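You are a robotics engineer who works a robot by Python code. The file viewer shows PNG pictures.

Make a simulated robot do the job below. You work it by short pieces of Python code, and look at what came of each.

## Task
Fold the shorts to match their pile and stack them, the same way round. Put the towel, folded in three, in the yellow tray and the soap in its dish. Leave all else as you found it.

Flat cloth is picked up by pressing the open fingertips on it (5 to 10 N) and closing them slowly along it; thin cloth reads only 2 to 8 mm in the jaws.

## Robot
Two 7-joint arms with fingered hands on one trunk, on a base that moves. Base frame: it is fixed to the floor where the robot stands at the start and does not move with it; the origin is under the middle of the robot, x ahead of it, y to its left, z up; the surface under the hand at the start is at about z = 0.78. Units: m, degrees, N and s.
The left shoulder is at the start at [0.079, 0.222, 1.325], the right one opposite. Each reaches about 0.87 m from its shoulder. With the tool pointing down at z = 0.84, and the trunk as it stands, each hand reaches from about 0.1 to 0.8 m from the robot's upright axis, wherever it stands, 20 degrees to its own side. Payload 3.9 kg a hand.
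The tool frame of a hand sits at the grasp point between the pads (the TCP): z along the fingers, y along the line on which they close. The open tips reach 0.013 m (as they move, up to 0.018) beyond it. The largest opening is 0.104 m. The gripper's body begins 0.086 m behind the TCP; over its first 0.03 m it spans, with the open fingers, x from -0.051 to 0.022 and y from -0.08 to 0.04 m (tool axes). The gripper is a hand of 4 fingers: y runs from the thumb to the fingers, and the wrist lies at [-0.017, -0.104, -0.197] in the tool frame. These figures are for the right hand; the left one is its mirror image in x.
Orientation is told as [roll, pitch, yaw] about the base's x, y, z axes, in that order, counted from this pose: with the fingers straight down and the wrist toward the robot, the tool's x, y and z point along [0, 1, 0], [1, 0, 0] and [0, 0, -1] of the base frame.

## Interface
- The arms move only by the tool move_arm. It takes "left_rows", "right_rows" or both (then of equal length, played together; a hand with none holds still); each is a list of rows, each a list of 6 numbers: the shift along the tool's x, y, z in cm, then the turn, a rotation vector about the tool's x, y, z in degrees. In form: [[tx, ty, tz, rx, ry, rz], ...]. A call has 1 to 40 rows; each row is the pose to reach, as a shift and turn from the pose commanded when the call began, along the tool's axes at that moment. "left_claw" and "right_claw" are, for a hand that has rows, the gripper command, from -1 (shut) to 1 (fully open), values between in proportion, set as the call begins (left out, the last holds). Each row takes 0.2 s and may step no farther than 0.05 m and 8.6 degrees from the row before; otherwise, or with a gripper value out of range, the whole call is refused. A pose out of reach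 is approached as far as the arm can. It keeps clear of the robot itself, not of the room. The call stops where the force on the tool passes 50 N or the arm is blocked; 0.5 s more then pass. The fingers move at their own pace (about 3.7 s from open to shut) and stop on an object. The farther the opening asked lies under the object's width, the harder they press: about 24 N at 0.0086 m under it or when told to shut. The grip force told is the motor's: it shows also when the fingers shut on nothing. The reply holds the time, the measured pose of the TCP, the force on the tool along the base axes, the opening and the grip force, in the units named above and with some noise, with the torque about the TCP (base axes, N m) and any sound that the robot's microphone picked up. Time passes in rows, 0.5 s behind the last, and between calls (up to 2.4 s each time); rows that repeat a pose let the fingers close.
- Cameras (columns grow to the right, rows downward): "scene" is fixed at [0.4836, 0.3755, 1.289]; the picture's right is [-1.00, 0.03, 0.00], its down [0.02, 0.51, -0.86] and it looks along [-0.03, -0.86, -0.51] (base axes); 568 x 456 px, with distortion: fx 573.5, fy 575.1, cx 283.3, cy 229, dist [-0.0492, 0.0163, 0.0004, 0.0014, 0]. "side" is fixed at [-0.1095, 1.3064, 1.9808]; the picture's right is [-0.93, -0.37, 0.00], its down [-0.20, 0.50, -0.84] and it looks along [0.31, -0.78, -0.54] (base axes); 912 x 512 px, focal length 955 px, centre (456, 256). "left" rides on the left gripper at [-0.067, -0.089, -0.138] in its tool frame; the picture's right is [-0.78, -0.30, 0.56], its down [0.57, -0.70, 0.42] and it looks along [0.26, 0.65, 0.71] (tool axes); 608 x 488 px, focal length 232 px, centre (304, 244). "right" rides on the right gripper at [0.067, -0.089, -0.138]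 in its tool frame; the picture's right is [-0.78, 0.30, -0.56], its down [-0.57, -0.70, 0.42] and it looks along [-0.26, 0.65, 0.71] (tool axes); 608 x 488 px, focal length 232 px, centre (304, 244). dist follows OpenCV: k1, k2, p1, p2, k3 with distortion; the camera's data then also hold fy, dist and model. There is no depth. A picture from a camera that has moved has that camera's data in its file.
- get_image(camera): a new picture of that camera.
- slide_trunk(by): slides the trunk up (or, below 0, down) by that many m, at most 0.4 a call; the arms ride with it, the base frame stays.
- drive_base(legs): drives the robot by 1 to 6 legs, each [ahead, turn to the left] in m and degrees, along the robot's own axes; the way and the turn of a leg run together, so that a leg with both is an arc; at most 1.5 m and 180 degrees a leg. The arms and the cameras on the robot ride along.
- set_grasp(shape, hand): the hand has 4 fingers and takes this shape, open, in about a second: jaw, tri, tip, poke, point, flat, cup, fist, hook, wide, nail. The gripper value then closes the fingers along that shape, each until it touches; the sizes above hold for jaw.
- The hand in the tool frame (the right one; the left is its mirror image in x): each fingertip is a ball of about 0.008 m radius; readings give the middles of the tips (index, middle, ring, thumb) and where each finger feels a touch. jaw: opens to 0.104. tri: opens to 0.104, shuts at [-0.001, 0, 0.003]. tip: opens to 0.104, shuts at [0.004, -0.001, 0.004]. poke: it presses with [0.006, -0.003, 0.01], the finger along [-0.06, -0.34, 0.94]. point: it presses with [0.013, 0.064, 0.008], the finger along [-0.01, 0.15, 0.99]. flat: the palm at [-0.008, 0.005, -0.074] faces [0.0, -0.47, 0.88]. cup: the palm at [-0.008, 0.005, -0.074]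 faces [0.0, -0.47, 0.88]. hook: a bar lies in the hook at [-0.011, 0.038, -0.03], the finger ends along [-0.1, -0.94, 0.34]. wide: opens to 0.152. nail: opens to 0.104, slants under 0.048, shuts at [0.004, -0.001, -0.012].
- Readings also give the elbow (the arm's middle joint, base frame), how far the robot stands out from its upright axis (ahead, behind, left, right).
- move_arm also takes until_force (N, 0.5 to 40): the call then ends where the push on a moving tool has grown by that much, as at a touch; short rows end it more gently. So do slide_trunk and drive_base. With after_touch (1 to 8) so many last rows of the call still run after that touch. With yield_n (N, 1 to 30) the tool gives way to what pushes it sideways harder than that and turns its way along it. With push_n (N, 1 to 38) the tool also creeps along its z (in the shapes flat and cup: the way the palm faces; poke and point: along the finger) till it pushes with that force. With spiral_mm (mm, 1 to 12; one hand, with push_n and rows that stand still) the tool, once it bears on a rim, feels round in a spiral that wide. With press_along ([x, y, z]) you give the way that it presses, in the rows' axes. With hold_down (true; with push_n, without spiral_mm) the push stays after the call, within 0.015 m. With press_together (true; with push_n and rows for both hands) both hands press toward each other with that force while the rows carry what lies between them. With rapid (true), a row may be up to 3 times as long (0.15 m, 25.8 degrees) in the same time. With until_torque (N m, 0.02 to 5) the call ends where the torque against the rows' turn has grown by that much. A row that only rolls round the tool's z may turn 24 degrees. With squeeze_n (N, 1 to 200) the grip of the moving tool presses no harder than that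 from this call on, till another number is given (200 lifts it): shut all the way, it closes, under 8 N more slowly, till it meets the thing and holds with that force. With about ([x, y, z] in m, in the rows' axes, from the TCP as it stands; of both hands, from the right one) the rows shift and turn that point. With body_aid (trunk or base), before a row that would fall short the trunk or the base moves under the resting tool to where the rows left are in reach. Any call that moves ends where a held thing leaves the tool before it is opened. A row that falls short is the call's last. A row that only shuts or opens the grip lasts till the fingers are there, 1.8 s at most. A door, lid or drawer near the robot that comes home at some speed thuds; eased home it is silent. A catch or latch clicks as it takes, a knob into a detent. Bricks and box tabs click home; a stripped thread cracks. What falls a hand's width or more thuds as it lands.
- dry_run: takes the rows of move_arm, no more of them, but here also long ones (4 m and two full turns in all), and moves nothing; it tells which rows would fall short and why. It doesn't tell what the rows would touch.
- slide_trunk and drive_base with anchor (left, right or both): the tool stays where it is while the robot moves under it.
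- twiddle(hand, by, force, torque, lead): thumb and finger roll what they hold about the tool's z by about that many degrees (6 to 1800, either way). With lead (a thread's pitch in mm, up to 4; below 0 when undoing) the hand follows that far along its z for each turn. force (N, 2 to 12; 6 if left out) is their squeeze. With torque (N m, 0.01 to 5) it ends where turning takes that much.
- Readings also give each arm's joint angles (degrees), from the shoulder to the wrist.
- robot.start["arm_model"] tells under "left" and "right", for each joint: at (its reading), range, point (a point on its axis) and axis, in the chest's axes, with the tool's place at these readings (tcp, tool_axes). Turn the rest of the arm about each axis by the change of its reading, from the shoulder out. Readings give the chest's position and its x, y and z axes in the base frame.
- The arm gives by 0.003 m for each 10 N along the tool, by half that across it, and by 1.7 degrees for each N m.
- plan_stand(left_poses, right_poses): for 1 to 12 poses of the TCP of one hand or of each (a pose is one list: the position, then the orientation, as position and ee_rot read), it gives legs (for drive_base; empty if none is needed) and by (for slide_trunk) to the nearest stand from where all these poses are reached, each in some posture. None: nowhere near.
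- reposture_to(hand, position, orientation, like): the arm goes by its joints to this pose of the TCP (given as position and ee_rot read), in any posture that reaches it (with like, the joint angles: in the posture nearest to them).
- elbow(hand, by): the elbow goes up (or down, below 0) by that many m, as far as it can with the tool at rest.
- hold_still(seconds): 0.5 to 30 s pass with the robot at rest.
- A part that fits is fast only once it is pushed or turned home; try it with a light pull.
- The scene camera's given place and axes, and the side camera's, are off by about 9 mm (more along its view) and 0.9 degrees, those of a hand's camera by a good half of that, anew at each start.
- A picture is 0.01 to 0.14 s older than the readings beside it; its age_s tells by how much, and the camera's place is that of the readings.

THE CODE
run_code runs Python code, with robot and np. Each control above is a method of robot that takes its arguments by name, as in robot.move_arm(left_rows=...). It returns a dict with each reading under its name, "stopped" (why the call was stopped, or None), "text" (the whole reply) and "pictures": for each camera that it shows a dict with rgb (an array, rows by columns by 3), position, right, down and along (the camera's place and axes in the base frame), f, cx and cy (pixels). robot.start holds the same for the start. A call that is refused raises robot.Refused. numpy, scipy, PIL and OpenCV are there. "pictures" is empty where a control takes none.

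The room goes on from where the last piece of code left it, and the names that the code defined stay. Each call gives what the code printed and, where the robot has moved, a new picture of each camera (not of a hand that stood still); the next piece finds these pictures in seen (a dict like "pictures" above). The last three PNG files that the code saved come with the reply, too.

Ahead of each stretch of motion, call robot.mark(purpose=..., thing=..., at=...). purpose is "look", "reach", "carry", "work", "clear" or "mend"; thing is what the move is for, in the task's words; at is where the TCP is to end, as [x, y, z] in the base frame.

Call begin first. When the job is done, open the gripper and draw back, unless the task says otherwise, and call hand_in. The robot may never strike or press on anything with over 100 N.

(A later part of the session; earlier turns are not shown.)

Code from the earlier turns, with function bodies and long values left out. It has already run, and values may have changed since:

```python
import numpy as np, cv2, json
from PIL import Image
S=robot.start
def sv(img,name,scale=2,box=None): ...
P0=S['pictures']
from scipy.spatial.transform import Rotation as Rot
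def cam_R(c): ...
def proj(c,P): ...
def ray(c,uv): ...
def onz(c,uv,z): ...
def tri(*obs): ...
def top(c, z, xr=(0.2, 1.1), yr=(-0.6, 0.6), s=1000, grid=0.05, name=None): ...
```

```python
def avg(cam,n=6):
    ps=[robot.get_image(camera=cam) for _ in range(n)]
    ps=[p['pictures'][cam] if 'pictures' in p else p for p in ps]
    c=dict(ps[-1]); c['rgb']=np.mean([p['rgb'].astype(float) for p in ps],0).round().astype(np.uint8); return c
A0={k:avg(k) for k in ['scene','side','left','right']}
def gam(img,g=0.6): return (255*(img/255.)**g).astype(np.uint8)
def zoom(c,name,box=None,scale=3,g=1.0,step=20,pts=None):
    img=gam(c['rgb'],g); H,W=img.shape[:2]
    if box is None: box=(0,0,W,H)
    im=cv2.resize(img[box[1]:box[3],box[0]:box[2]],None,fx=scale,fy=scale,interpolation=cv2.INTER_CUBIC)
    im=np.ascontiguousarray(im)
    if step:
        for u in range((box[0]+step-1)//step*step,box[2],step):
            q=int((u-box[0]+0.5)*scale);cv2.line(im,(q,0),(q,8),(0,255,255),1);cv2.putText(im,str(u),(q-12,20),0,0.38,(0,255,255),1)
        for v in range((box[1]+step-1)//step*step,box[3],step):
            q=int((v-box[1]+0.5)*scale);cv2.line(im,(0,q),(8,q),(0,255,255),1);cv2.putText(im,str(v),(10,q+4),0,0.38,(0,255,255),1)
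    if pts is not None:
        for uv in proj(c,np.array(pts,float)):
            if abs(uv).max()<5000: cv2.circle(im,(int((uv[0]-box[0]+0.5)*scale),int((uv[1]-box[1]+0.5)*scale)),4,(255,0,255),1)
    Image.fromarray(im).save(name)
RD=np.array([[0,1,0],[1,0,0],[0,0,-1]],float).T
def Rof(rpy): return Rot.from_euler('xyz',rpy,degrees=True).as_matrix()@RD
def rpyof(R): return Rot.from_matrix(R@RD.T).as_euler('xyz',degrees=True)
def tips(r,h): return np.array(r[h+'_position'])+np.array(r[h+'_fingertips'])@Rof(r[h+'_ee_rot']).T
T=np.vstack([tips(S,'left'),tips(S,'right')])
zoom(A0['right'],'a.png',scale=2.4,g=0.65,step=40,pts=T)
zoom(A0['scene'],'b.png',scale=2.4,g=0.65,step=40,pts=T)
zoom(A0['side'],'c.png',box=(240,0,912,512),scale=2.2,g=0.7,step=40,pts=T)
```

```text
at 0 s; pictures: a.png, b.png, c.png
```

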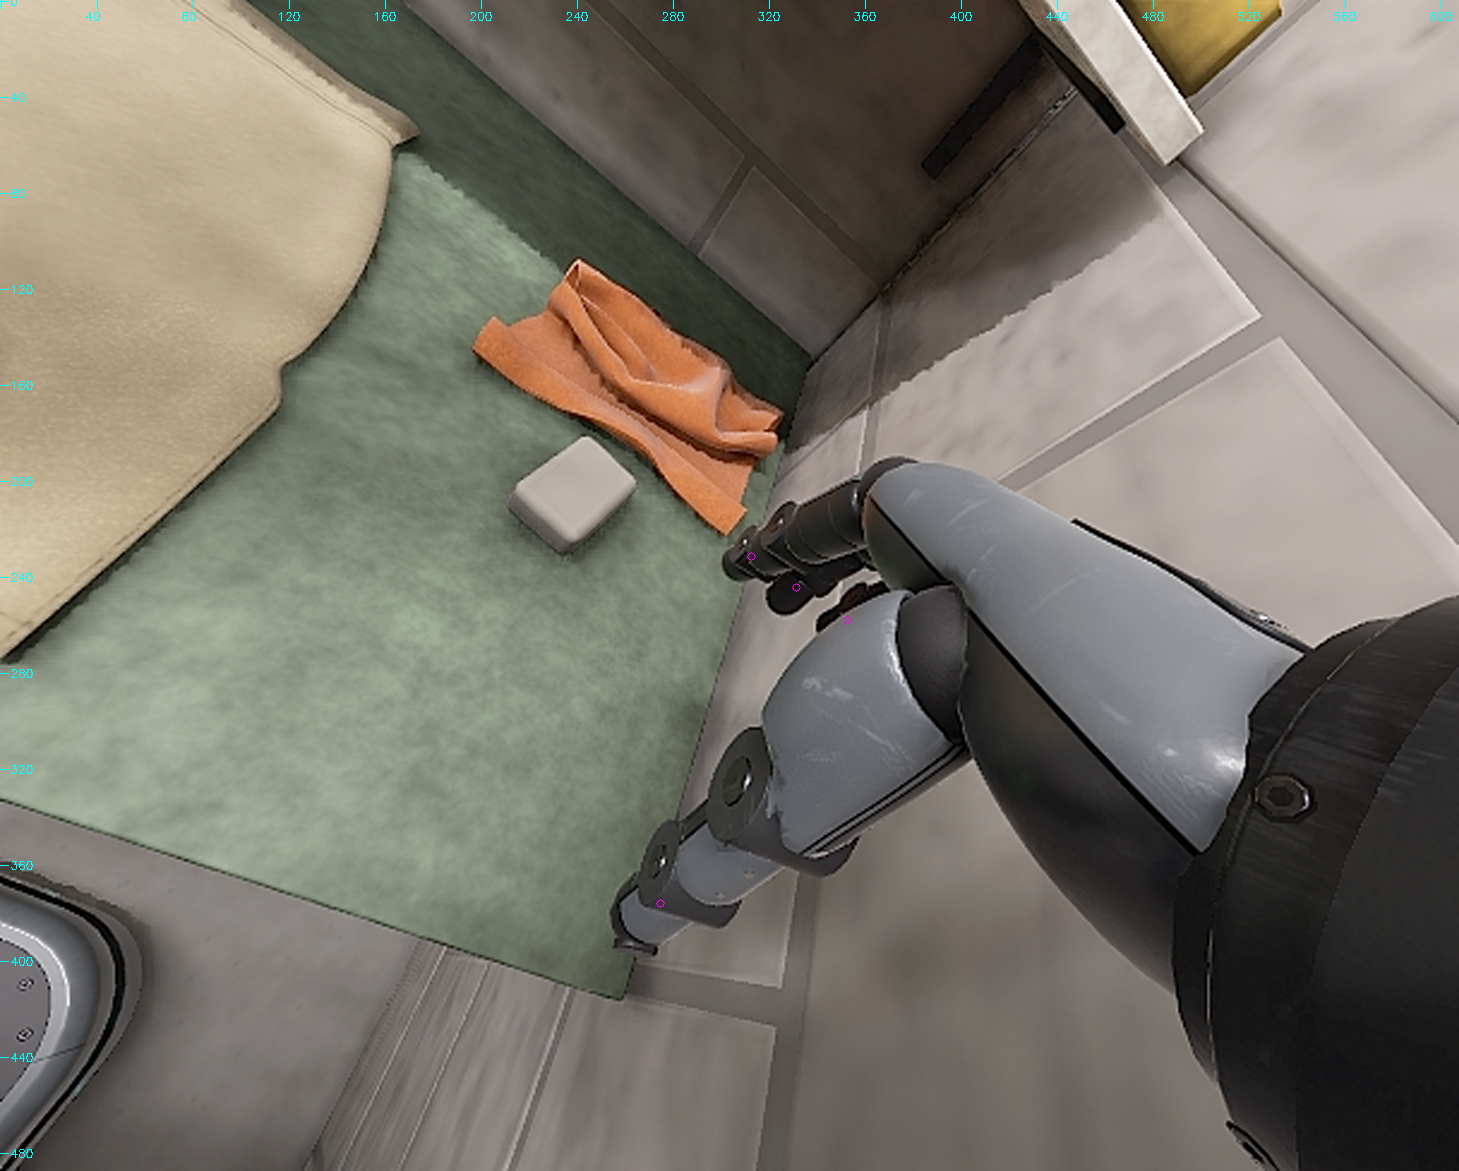

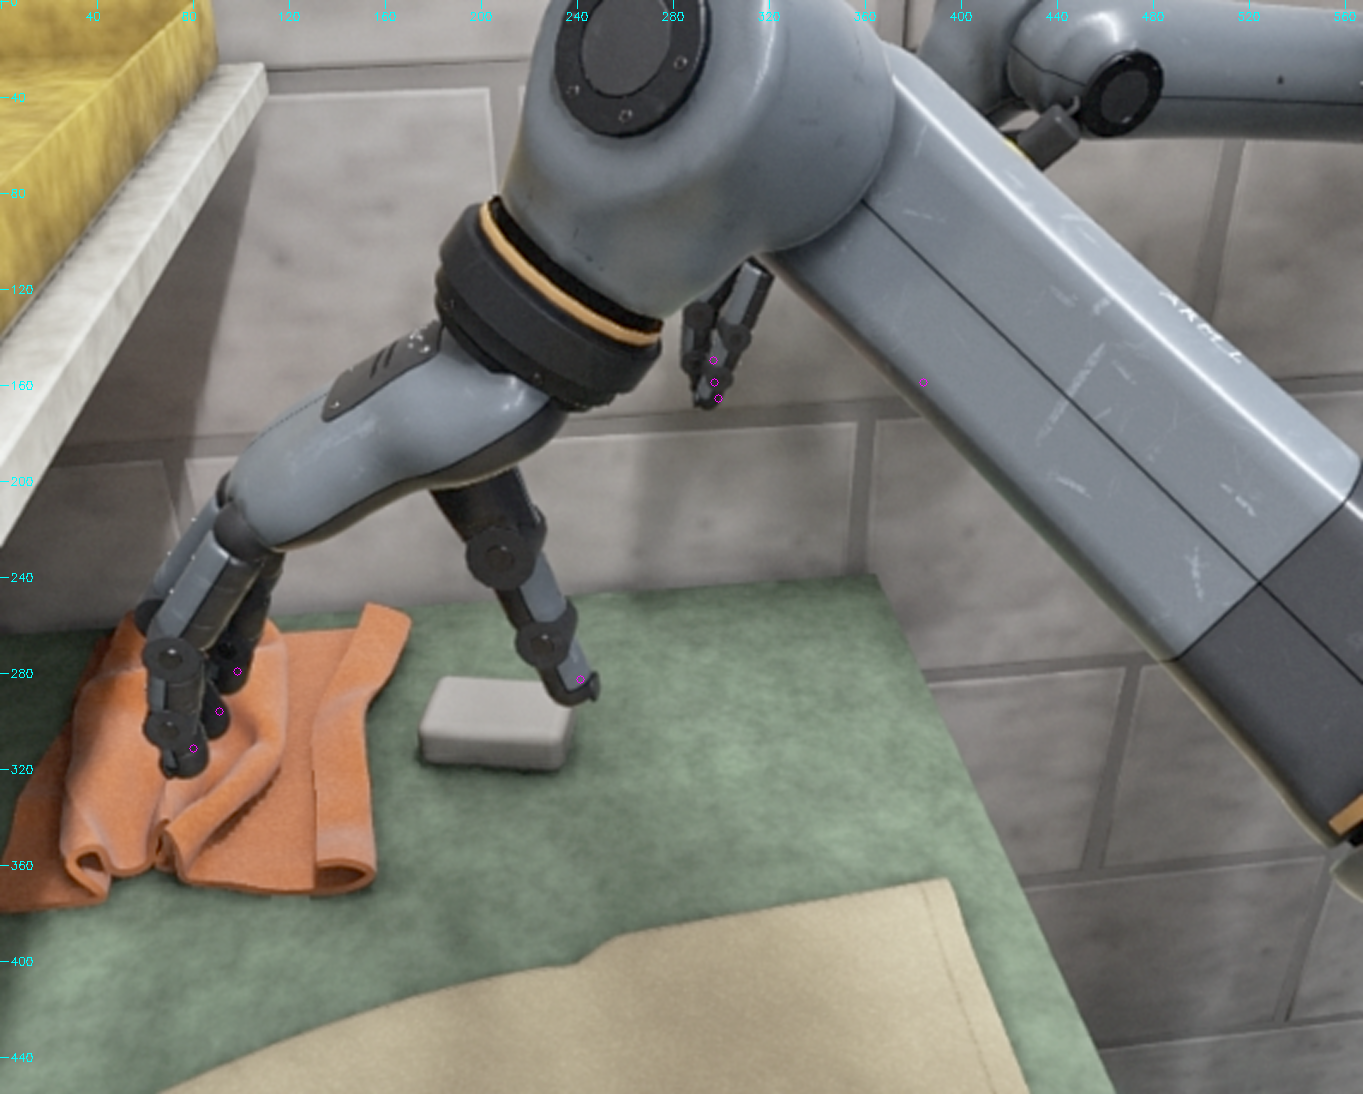

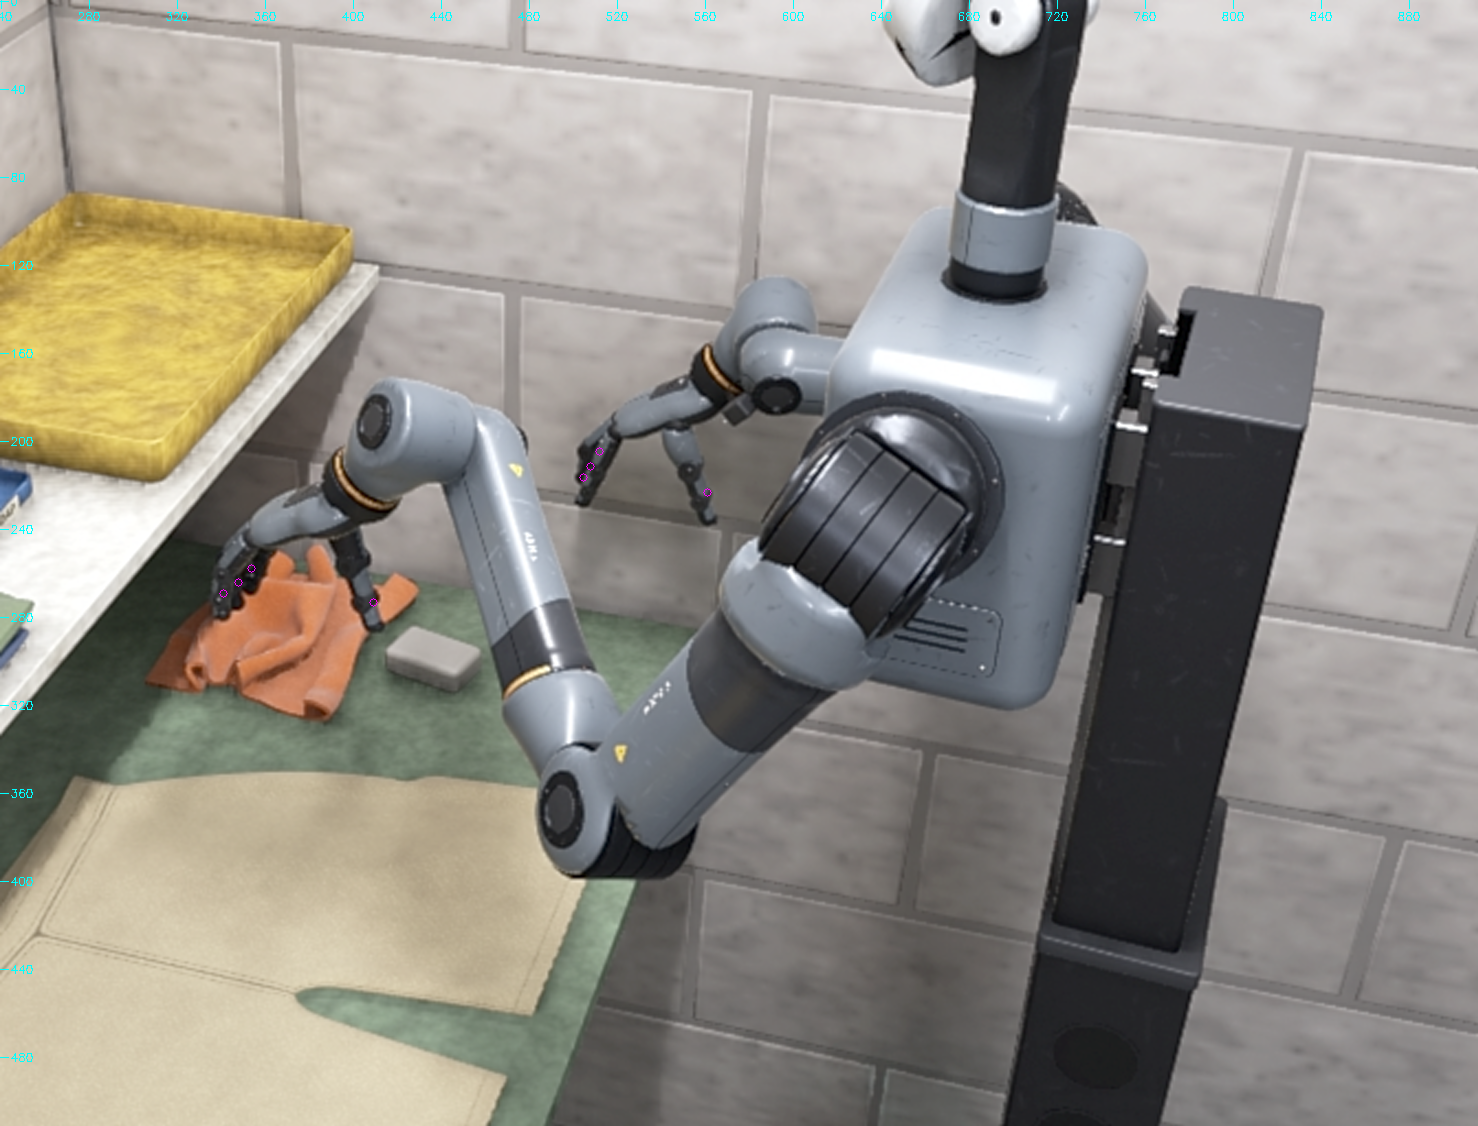

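```python
from scipy.optimize import least_squares
CORR={k:np.zeros(6) for k in ['scene','side','left','right']}
def fix(c,name,corr=None):
    d=(CORR if corr is None else corr)[name]; R=cam_R(c)
    o=dict(c); o['position']=np.array(c['position'])+d[:3]@R
    R2=Rot.from_rotvec(d[3:]).as_matrix()@R
    o['right'],o['down'],o['along']=R2; return o
r_=lambda x,y:(x/2.4-.5,y/2.4-.5); s_=lambda x,y:(x/2.2+239.5,y/2.2-.5); l_=lambda x,y:(x/2-.5,y/2-.5)
OBS={
'shelf_top':dict(right=r_(1203,130),scene=r_(262,63),side=s_(378,266)),
'shelf_bot':dict(right=r_(1166,164),scene=r_(268,96),side=s_(378,283)),
'tile1':dict(right=r_(1270,327),scene=r_(505,74),side=s_(513,284)),
'tile2':dict(right=r_(800,1008),scene=r_(866,411),side=s_(727,535)),
'tab_fr':dict(right=r_(622,998),scene=r_(876,574)),
'kink':dict(right=r_(282,368),scene=r_(577,964),side=s_(410,781),left=l_(970,685)),
'waistR':dict(right=r_(418,134),side=s_(76,777),left=l_(644,470)),
'crotch':dict(side=s_(296,995),left=l_(606,906)),
'tab_br':dict(right=r_(808,366),left=l_(872,132)),
'label':dict(side=(242.3,234.5),left=l_(80,362)),
'towel_fl':dict(side=s_(147,681),left=l_(770,360)),
'towel_nr':dict(right=r_(745,511),scene=r_(368,603),side=s_(398,572)),
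'towel_nl':dict(right=r_(473,348),scene=r_(376,872),side=s_(332,712),left=l_(928,494)),
}
TL=tips(S,'left');TR=tips(S,'right')
KN=[(TL[3],'side',s_(373,620)),(TL[3],'scene',r_(574,686)),(TL[2],'scene',r_(186,757)),(TL[2],'side',s_(222,608)),(TL[0],'scene',r_(230,676)),
(TR[3],'side',s_(708,514)),(TR[0],'side',s_(584,497)),(TR[0],'scene',r_(708,399))]
KH=[(TR[3],'right',r_(637,915)),(TR[0],'right',r_(742,560)),(TR[1],'right',r_(787,594)),(TL[3],'left',l_(680,782)),(TL[0],'left',l_(586,449)),(TL[1],'left',l_(541,479))]
names=list(OBS);cams=list(CORR)
x0=np.concatenate([np.zeros(24)]+[tri(*[(A0[k],v) for k,v in OBS[n].items()])[0] for n in names])
def res(x):
    corr={k:x[6*i:6*i+6] for i,k in enumerate(cams)}; C={k:fix(A0[k],k,corr) for k in cams}
    r=[]
    for k in cams:
        s=1 if k in('scene','side') else 0.6
        r+=list(corr[k][:3]/(0.006*s))+list(corr[k][3:]/np.radians(0.55*s))
    Pn={n:x[24+3*i:27+3*i] for i,n in enumerate(names)}
    for n in names:
        for k,v in OBS[n].items(): r+=list((proj(C[k],Pn[n])-v)/1.0)
    for p,k,v in KN: r+=list((proj(C[k],p)-v)/3)
    for p,k,v in KH: r+=list((proj(C[k],p)-v)/5)
    zt=Pn['tab_fr'][2]
    r+=[(zt-0.78)/0.01,(Pn['tab_br'][2]-zt)/0.002]+[(Pn[n][2]-zt-0.003)/0.002 for n in('kink','waistR','crotch','towel_fl')]
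    return np.array(r)
sol=least_squares(res,x0,loss='soft_l1')
for i,k in enumerate(cams): CORR[k]=sol.x[6*i:6*i+6]; print(k,(CORR[k][:3]*1000).round(1),np.degrees(CORR[k][3:]).round(2))
for i,n in enumerate(names): print(n,sol.x[24+3*i:27+3*i].round(4))
print(res(sol.x).round(1))
C0={k:fix(A0[k],k) for k in cams}
print('base corner',[onz(C0['right'],r_(*p),z).round(3) for p in[(0,880),(100,930),(120,1000),(0,1150)] for z in (0.1,0.25)])
print('floor/wall',[onz(C0['right'],r_(*p),0).round(3) for p in[(420,940),(305,1168)]])
top(C0['side'],0.78,name='a.png');top(C0['left'],0.78,yr=(-0.45,0.9),name='b.png');top(C0['scene'],0.78,name='c.png')
```

```text
scene [ 0.9 -3.5  1.4] [ 0.31 -0.2  -0.35]
side [ 0.9 -1.2 -1.4] [-0.53  0.05  0.47]
left [ 1.3  1.5 15. ] [ 0.09 -0.25 -0.28]
right [ 2.4 -1.3 -2.6] [-0.62 -0.2   0.11]
shelf_top [ 0.6818 -0.404   1.1387]
shelf_bot [ 0.6812 -0.4039  1.122 ]
tile1 [ 0.555  -0.4413  1.1164]
tile2 [ 0.3289 -0.467   0.893 ]
tab_fr [ 0.3158 -0.4472  0.7756]
kink [ 0.5173 -0.0942  0.7795]
waistR [0.8014 0.0212 0.7794]
crotch [0.4905 0.1943 0.7775]
tab_br [ 1.0078 -0.3857  0.7748]
label [0.7446 0.1514 1.1464]
towel_fl [ 0.8204 -0.1419  0.7786]
towel_nr [ 0.6607 -0.3886  0.799 ]
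towel_nl [ 0.6217 -0.1501  0.79  ]
[ 0.2 -0.6  0.2  0.6 -0.4 -0.6  0.2 -0.2 -0.2 -1.   0.1  0.9  0.4  0.4
  4.2  0.3 -0.8 -0.8  0.7 -0.4 -0.7 -1.9 -0.6  0.3 -0.3  0.1  0.1 -0.4
 -0.1 -0.3 -1.2  0.1  0.  -1.   0.3 -0.8  1.1 -0.1 -0.4  4.3 -0.   4.1
 -0.4  0.1 -0.6  0.2  0.7 -5.2  0.1 -0.1  0.2  0.1 -1.   0.5  0.2  0.1
 -0.5 -0.1  0.1 -1.1  0.4 -0.2  0.1  0.9  0.1 -0.   0.1 -0.4 -0.3  0.1
  0.4 -3.6  0.5  0.2 -0.  -0.1  0.   0.1 -0.2 -0.2  0.1  0.2  0.7 -0.2
  0.7  0.1 -0.9  0.3  0.4 -0.1 -0.1 -0.2  0.   0.2 -0.   0.5  0.2  0.3
 -0.1 -0.4 -0.2 -0.1  0.3  0.6 -0.1  0.1  0.1  0.2  0.2  0.4  0.5 -0.4
  1.  -0.3  0.1  0.5  0.   0.3 -1.  -0.3  0.   0.6  0.5  0.6 -0.4 -0.4
  0.4  0.4 -0.6 -0. ]
base corner [array([ 0.226, -0.02 ,  0.1  ]), array([ 0.236, -0.06 ,  0.25 ]), array([ 0.218, -0.129,  0.1  ]), array([ 0.229, -0.153,  0.25 ]), array([ 0.172, -0.194,  0.1  ]), array([ 0.19 , -0.208,  0.25 ]), array([ 0.051, -0.2  ,  0.1  ]), array([ 0.087, -0.213,  0.25 ])]
floor/wall [array([ 0.328, -0.461,  0.   ]), array([ 0.078, -0.484,  0.   ])]
at 0 s; pictures: a.png, b.png, c.png
```

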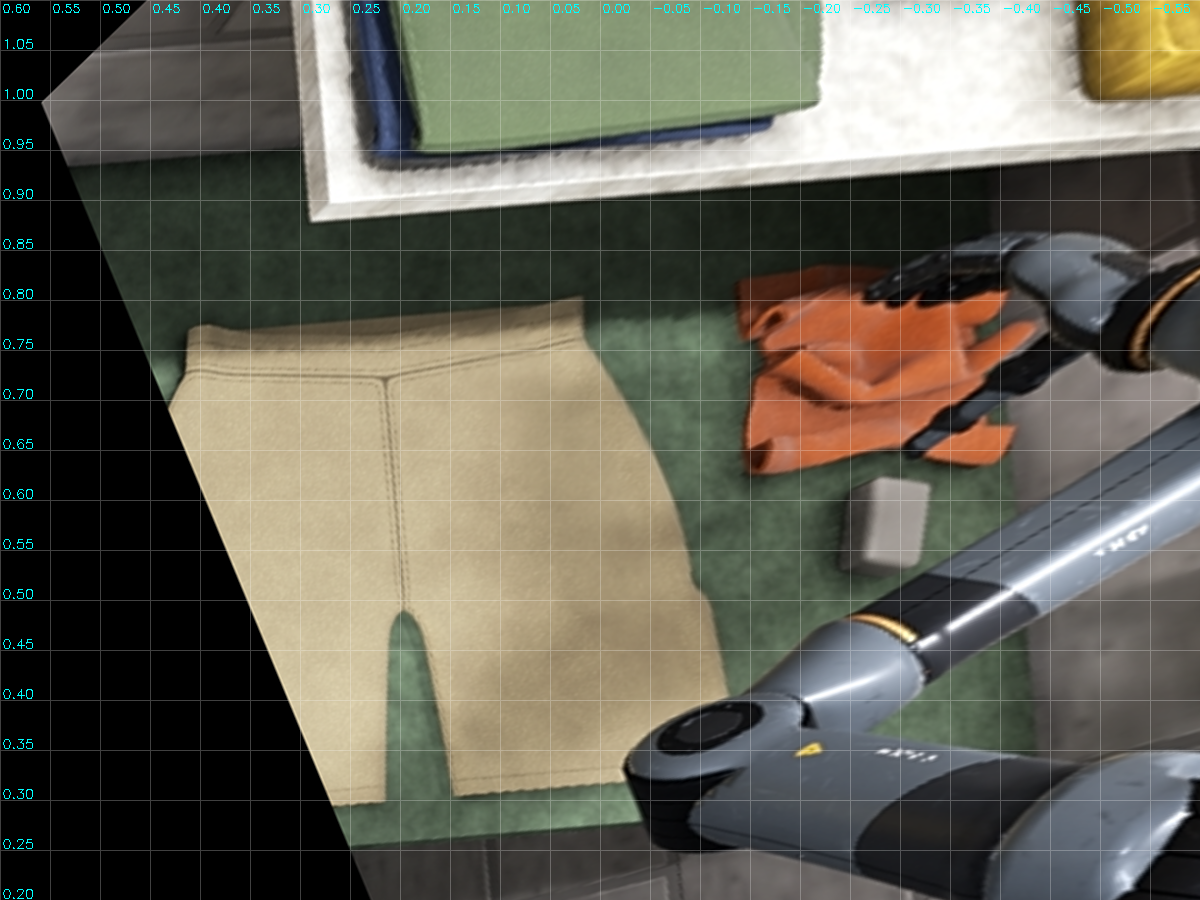

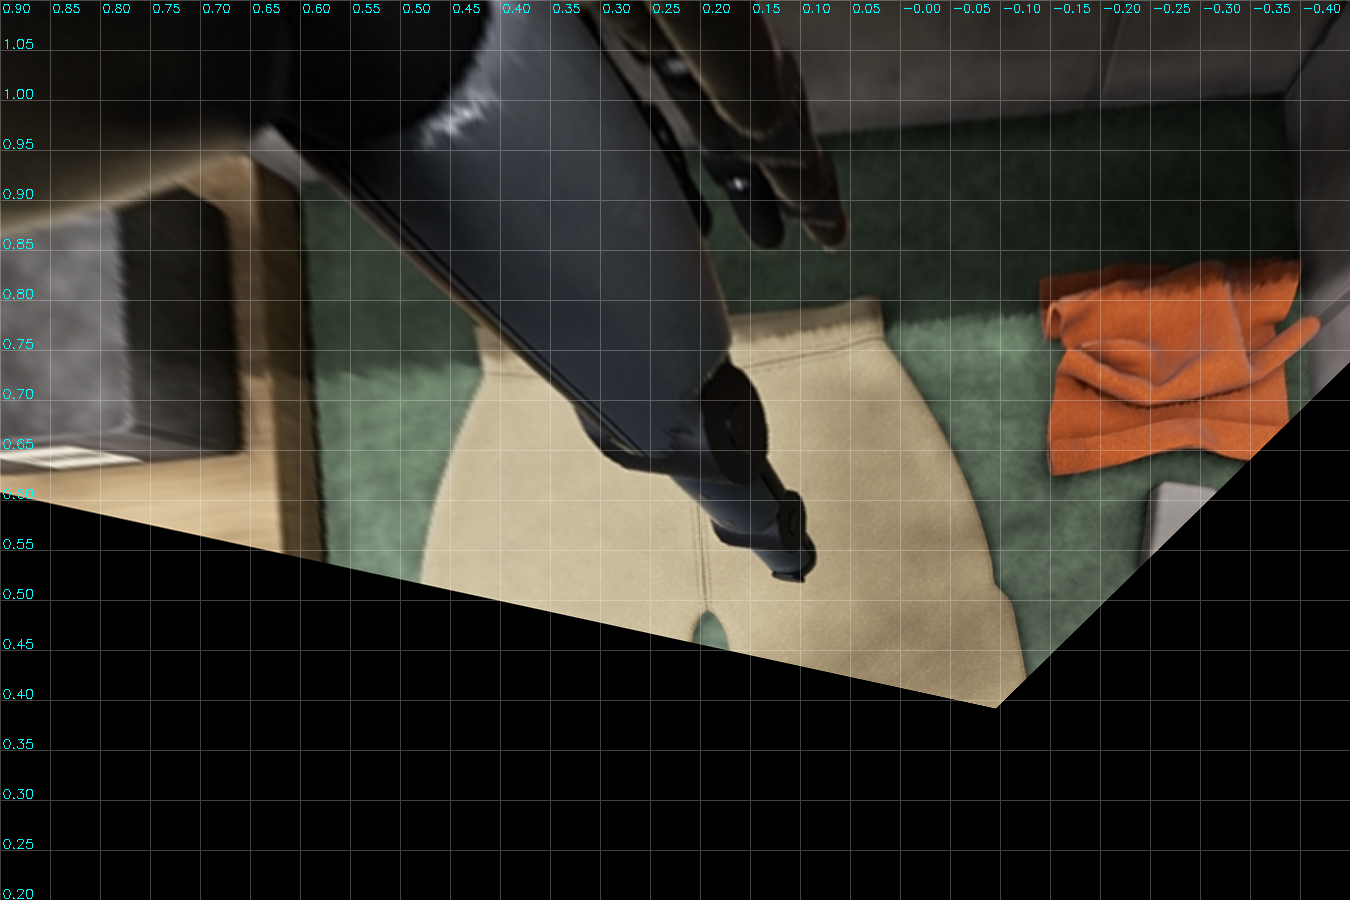

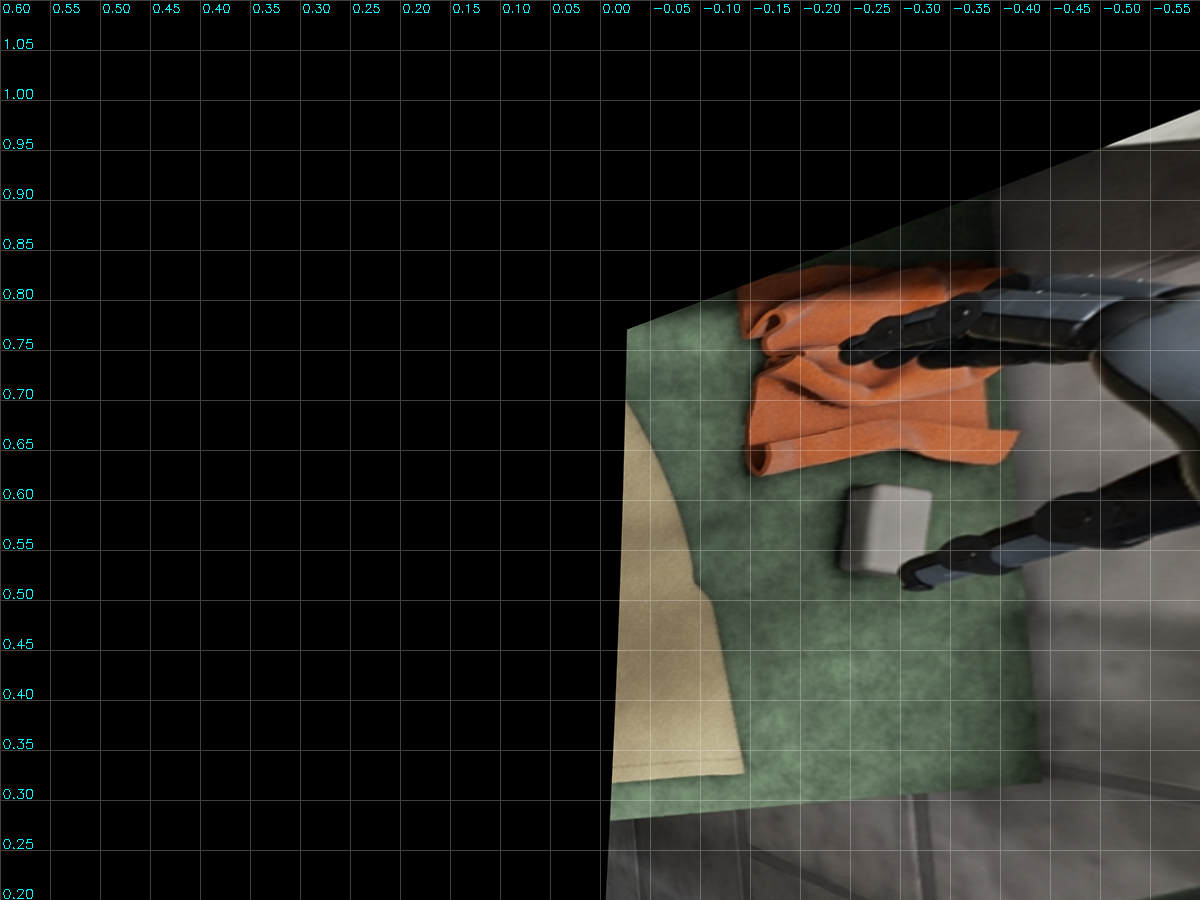

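```python
import time
TH=np.radians(5.1); RW=Rot.from_euler('z',TH).as_matrix()
def W(u,v,z): return RW@np.array([u,v,z],float)      # room -> base
def U(p): return np.asarray(p,float)@RW               # base -> room
def topr(c,z,ur=(0.2,1.0),vr=(-0.55,0.6),s=1000,grid=0.05,name=None,g=1.0):
    c2=dict(c)
    for k in('position','right','down','along'): c2[k]=U(c[k])
    c2['rgb']=gam(c['rgb'],g)
    return top(c2,z,ur,vr,s,grid,name)
AM=S['arm_model']
def fk(h,q):
    m=AM[h]; R=np.eye(3); t=np.zeros(3); fr=[]
    for i in range(7):
        a=np.array(m['axis'][i]);a=a/np.linalg.norm(a); p=np.array(m['point'][i])
        Ri=Rot.from_rotvec(a*np.radians(q[i]-m['at'][i])).as_matrix()
        t=R@(p-Ri@p)+t; R=R@Ri; fr.append((R,t))
    return R@np.array(m['tcp'])+t, R@np.array(m['tool_axes']).T, fr
for h in('left','right'):
    p,R,fr=fk(h,np.zeros(7)); m=AM[h]
    print(h,'zero pose');
    for i in range(7): print((fr[i][0]@np.array(m['point'][i])+fr[i][1]).round(3),(fr[i][0]@np.array(m['axis'][i])).round(3))
    print(p.round(3),R.round(2))
topr(C0['side'],1.16,ur=(0.6,1.02),vr=(-0.5,0.6),s=1300,name='a.png')
zoom(A0['side'],'b.png',box=(0,230,280,440),scale=5,step=20)
zoom(A0['left'],'c.png',box=(0,300,200,488),scale=5,step=20,g=0.7)
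```

```text
left zero pose
[0.07  0.154 0.   ] [ 0.    -0.955 -0.295]
[0.07  0.223 0.   ] [ 1. -0.  0.]
[ 0.07   0.223 -0.087] [-0.  0.  1.]
[ 0.1    0.223 -0.289] [ 0. -1.  0.]
[ 0.07   0.223 -0.398] [-0.  0.  1.]
[ 0.07   0.285 -0.63 ] [ 0. -1.  0.]
[ 0.07   0.285 -0.685] [-0.  0.  1.]
[ 0.035  0.268 -0.85 ] [[-0.   0.8 -0.6]
 [ 1.   0.  -0. ]
 [-0.  -0.6 -0.8]]
right zero pose
[ 0.07  -0.153  0.   ] [ 0.    -0.955  0.296]
[ 0.07  -0.223  0.   ] [-1. -0. -0.]
[ 0.07  -0.223 -0.087] [ 0. -0. -1.]
[ 0.1   -0.223 -0.289] [-0. -1.  0.]
[ 0.07  -0.223 -0.398] [ 0.  0. -1.]
[ 0.07  -0.284 -0.63 ] [-0. -1. -0.]
[ 0.07  -0.284 -0.685] [ 0.  0. -1.]
[ 0.035 -0.268 -0.85 ] [[ 0.   0.8 -0.6]
 [ 1.  -0.   0. ]
 [ 0.  -0.6 -0.8]]
at 0 s; pictures: a.png, b.png, c.png
```

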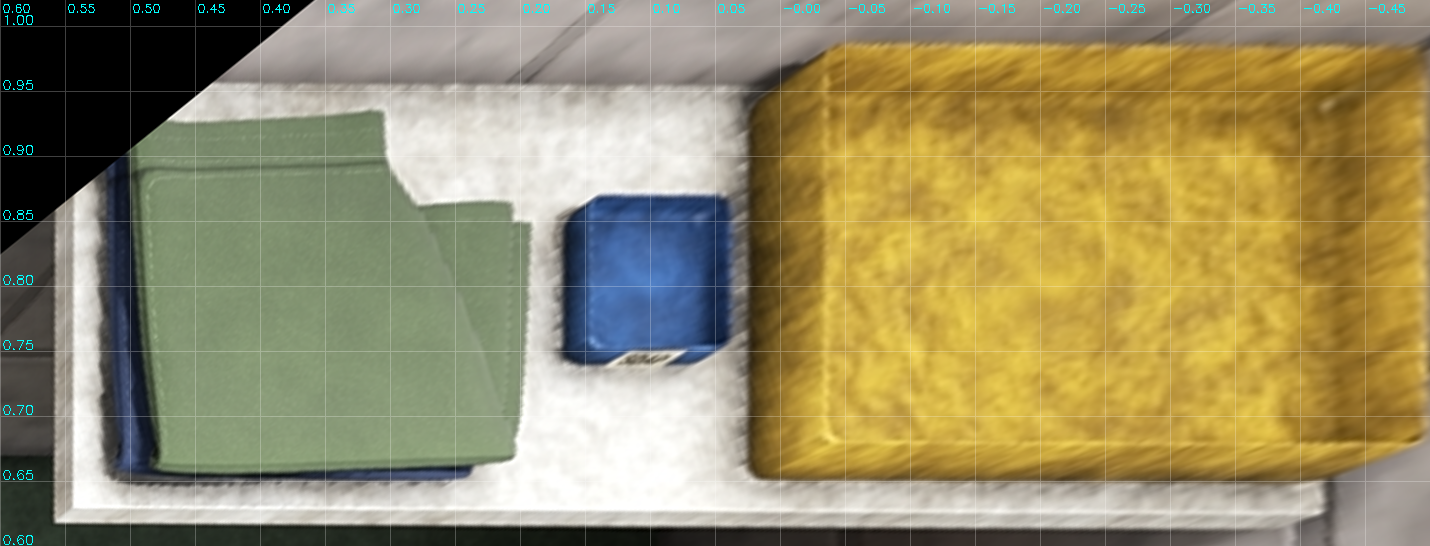

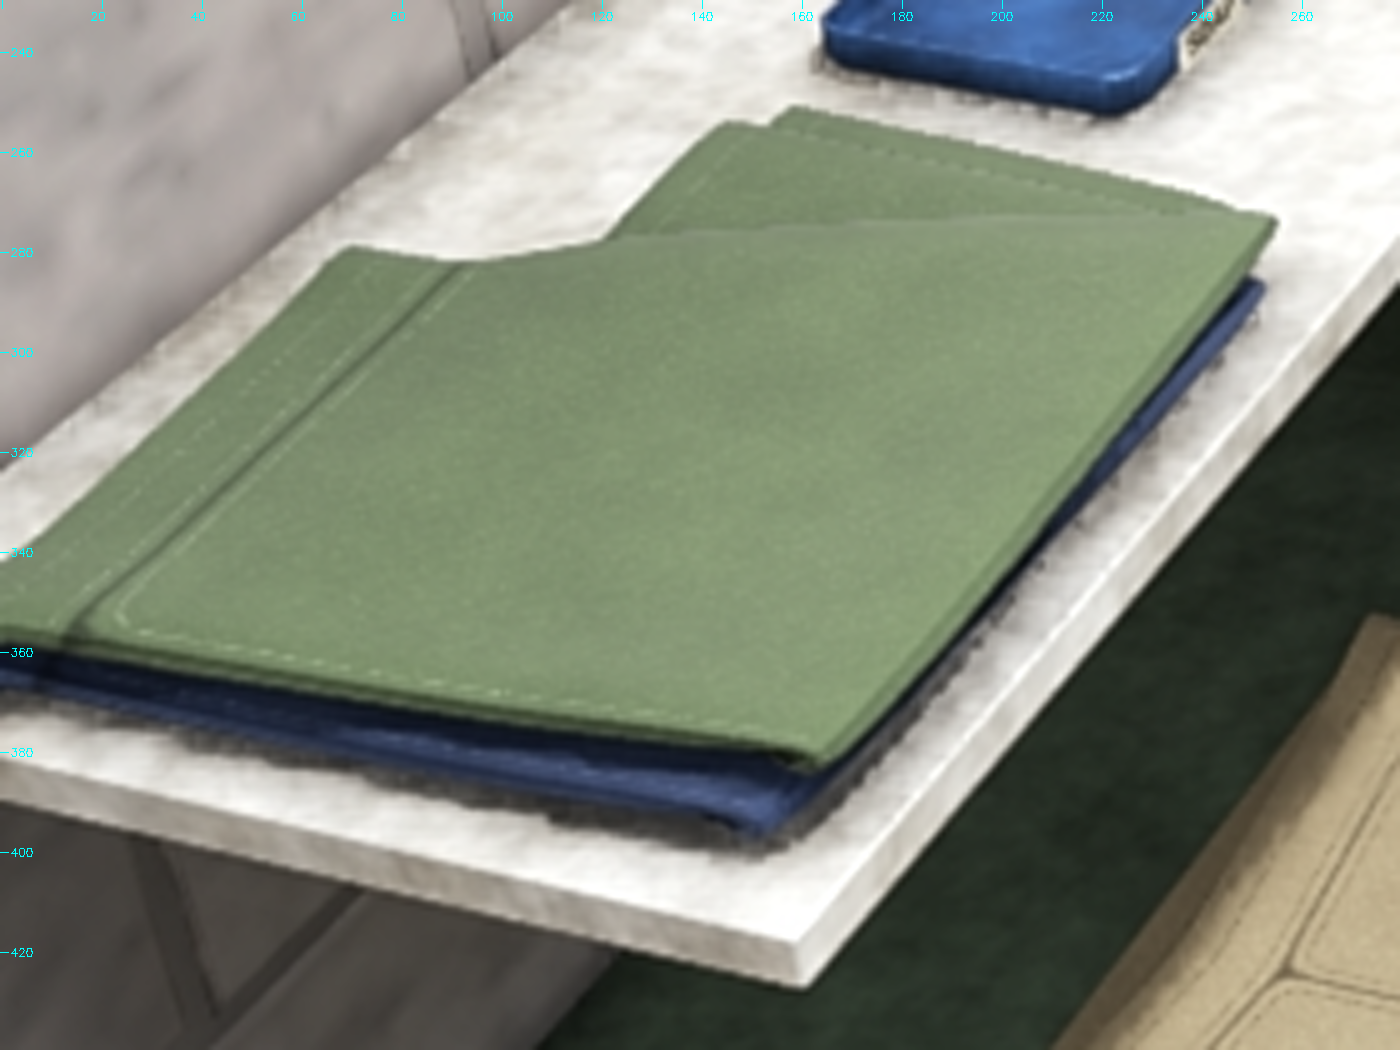

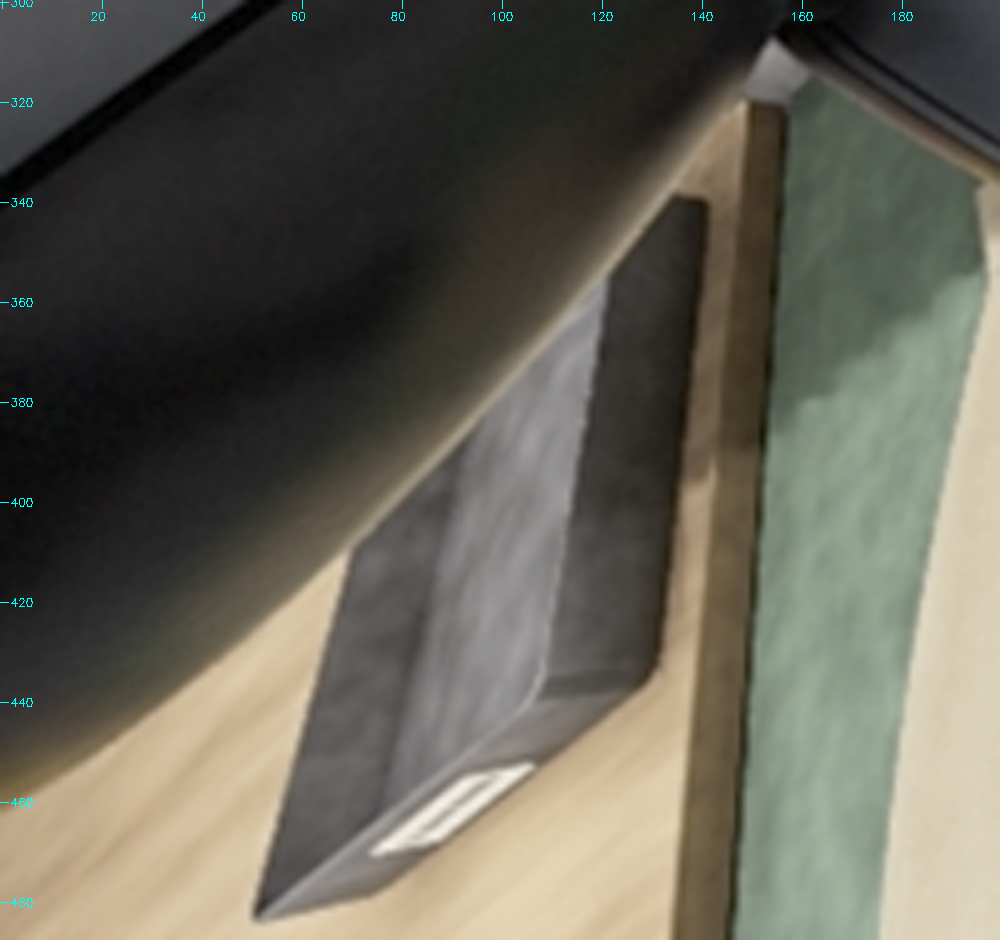

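```python
Z0={}
for h in('left','right'):
    p,R,fr=fk(h,np.zeros(7)); m=AM[h]
    Z0[h]=dict(pt=np.array([fr[i][0]@np.array(m['point'][i])+fr[i][1] for i in range(7)]),ax=np.array([fr[i][0]@np.array(m['axis'][i])/np.linalg.norm(m['axis'][i]) for i in range(7)]),tcp=p,R=R,lim=np.array(m['range']))
def rod(a,t):
    K=np.array([[0,-a[2],a[1]],[a[2],0,-a[0]],[-a[1],a[0],0]]);return np.eye(3)+np.sin(t)*K+(1-np.cos(t))*K@K
def fk0(h,q):
    m=Z0[h];R=np.eye(3);t=np.zeros(3);fr=[]
    for i in range(7):
        Ri=rod(m['ax'][i],np.radians(q[i]));p=m['pt'][i];t=R@(p-Ri@p)+t;R=R@Ri;fr.append((R,t))
    return R@m['tcp']+t,R@m['R'],fr
LINK=[(0,(0.07,0.215,0),0.078),(1,(0.07,0.223,-0.08),0.062),(2,(0.07,0.223,-0.15),0.055),(2,(0.07,0.223,-0.22),0.055),(2,(0.095,0.223,-0.289),0.068),
(3,(0.075,0.223,-0.36),0.055),(4,(0.07,0.223,-0.43),0.048),(4,(0.07,0.218,-0.50),0.045),(4,(0.07,0.213,-0.57),0.043),(4,(0.07,0.21,-0.63),0.046),
(5,(0.07,0.275,-0.63),0.05),(5,(0.07,0.31,-0.63),0.046),(5,(0.07,0.285,-0.69),0.045)]
HAND=[((-0.013,-0.03,-0.115),0.038),((-0.013,0.015,-0.09),0.036),((-0.013,0.04,-0.05),0.032),((0,-0.04,-0.055),0.02),((0.067,-0.089,-0.138),0.026),((-0.01,0.01,-0.02),0.025)]
RAD=np.array([l[2] for l in LINK]+[x[1] for x in HAND])
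def spheres(h,q,chest):
    Rc,pc=chest; p,R,fr=fk0(h,q); s=1 if h=='left' else -1
    P=[fr[i][0]@(np.array(c)*[1,s,1])+fr[i][1] for i,c,r in LINK]+[p+R@(np.array(c)*[-s,1,1]) for c,r in HAND]
    return np.array(P)@Rc.T+pc, Rc@p+pc, Rc@R
def chest_of(r): return np.array(r['chest axes']).T,np.array(r['chest position'])
def overlay(c,sets,name,scale=1.6):
    im=cv2.resize(c['rgb'],None,fx=scale,fy=scale,interpolation=cv2.INTER_CUBIC)
    for P in sets:
        for p,r in zip(P,RAD):
            d=(p-c['position'])@c['along']
            if d>0.05:
                uv=(proj(c,p)+0.5)*scale; cv2.circle(im,(int(uv[0]),int(uv[1])),int(r/d*c['f']*scale),(255,0,255),1)
    Image.fromarray(im).save(name)
sets=[spheres(h,S[h+'_joint angles'],chest_of(S))[0] for h in('left','right')]
overlay(C0['side'],sets,'a.png');overlay(C0['scene'],sets,'b.png',2)
print([spheres(h,S[h+'_joint angles'],chest_of(S))[1] for h in('left','right')])
print(robot.dry_run(left_rows=[[0,0,10,0,0,0]])['text'])
```

```text
[array([ 0.56658692, -0.00322376,  1.01631521]), array([ 0.38097641, -0.35501916,  0.96764519])]
every row is in reach
left fingertips at the last pose, as now bent (base frame): [[0.625, -0.015, 0.913], [0.626, 0.008, 0.912], [0.626, 0.032, 0.915], [0.506, -0.004, 0.915]]
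at 0 s; pictures: scene, side, a.png, b.png
```

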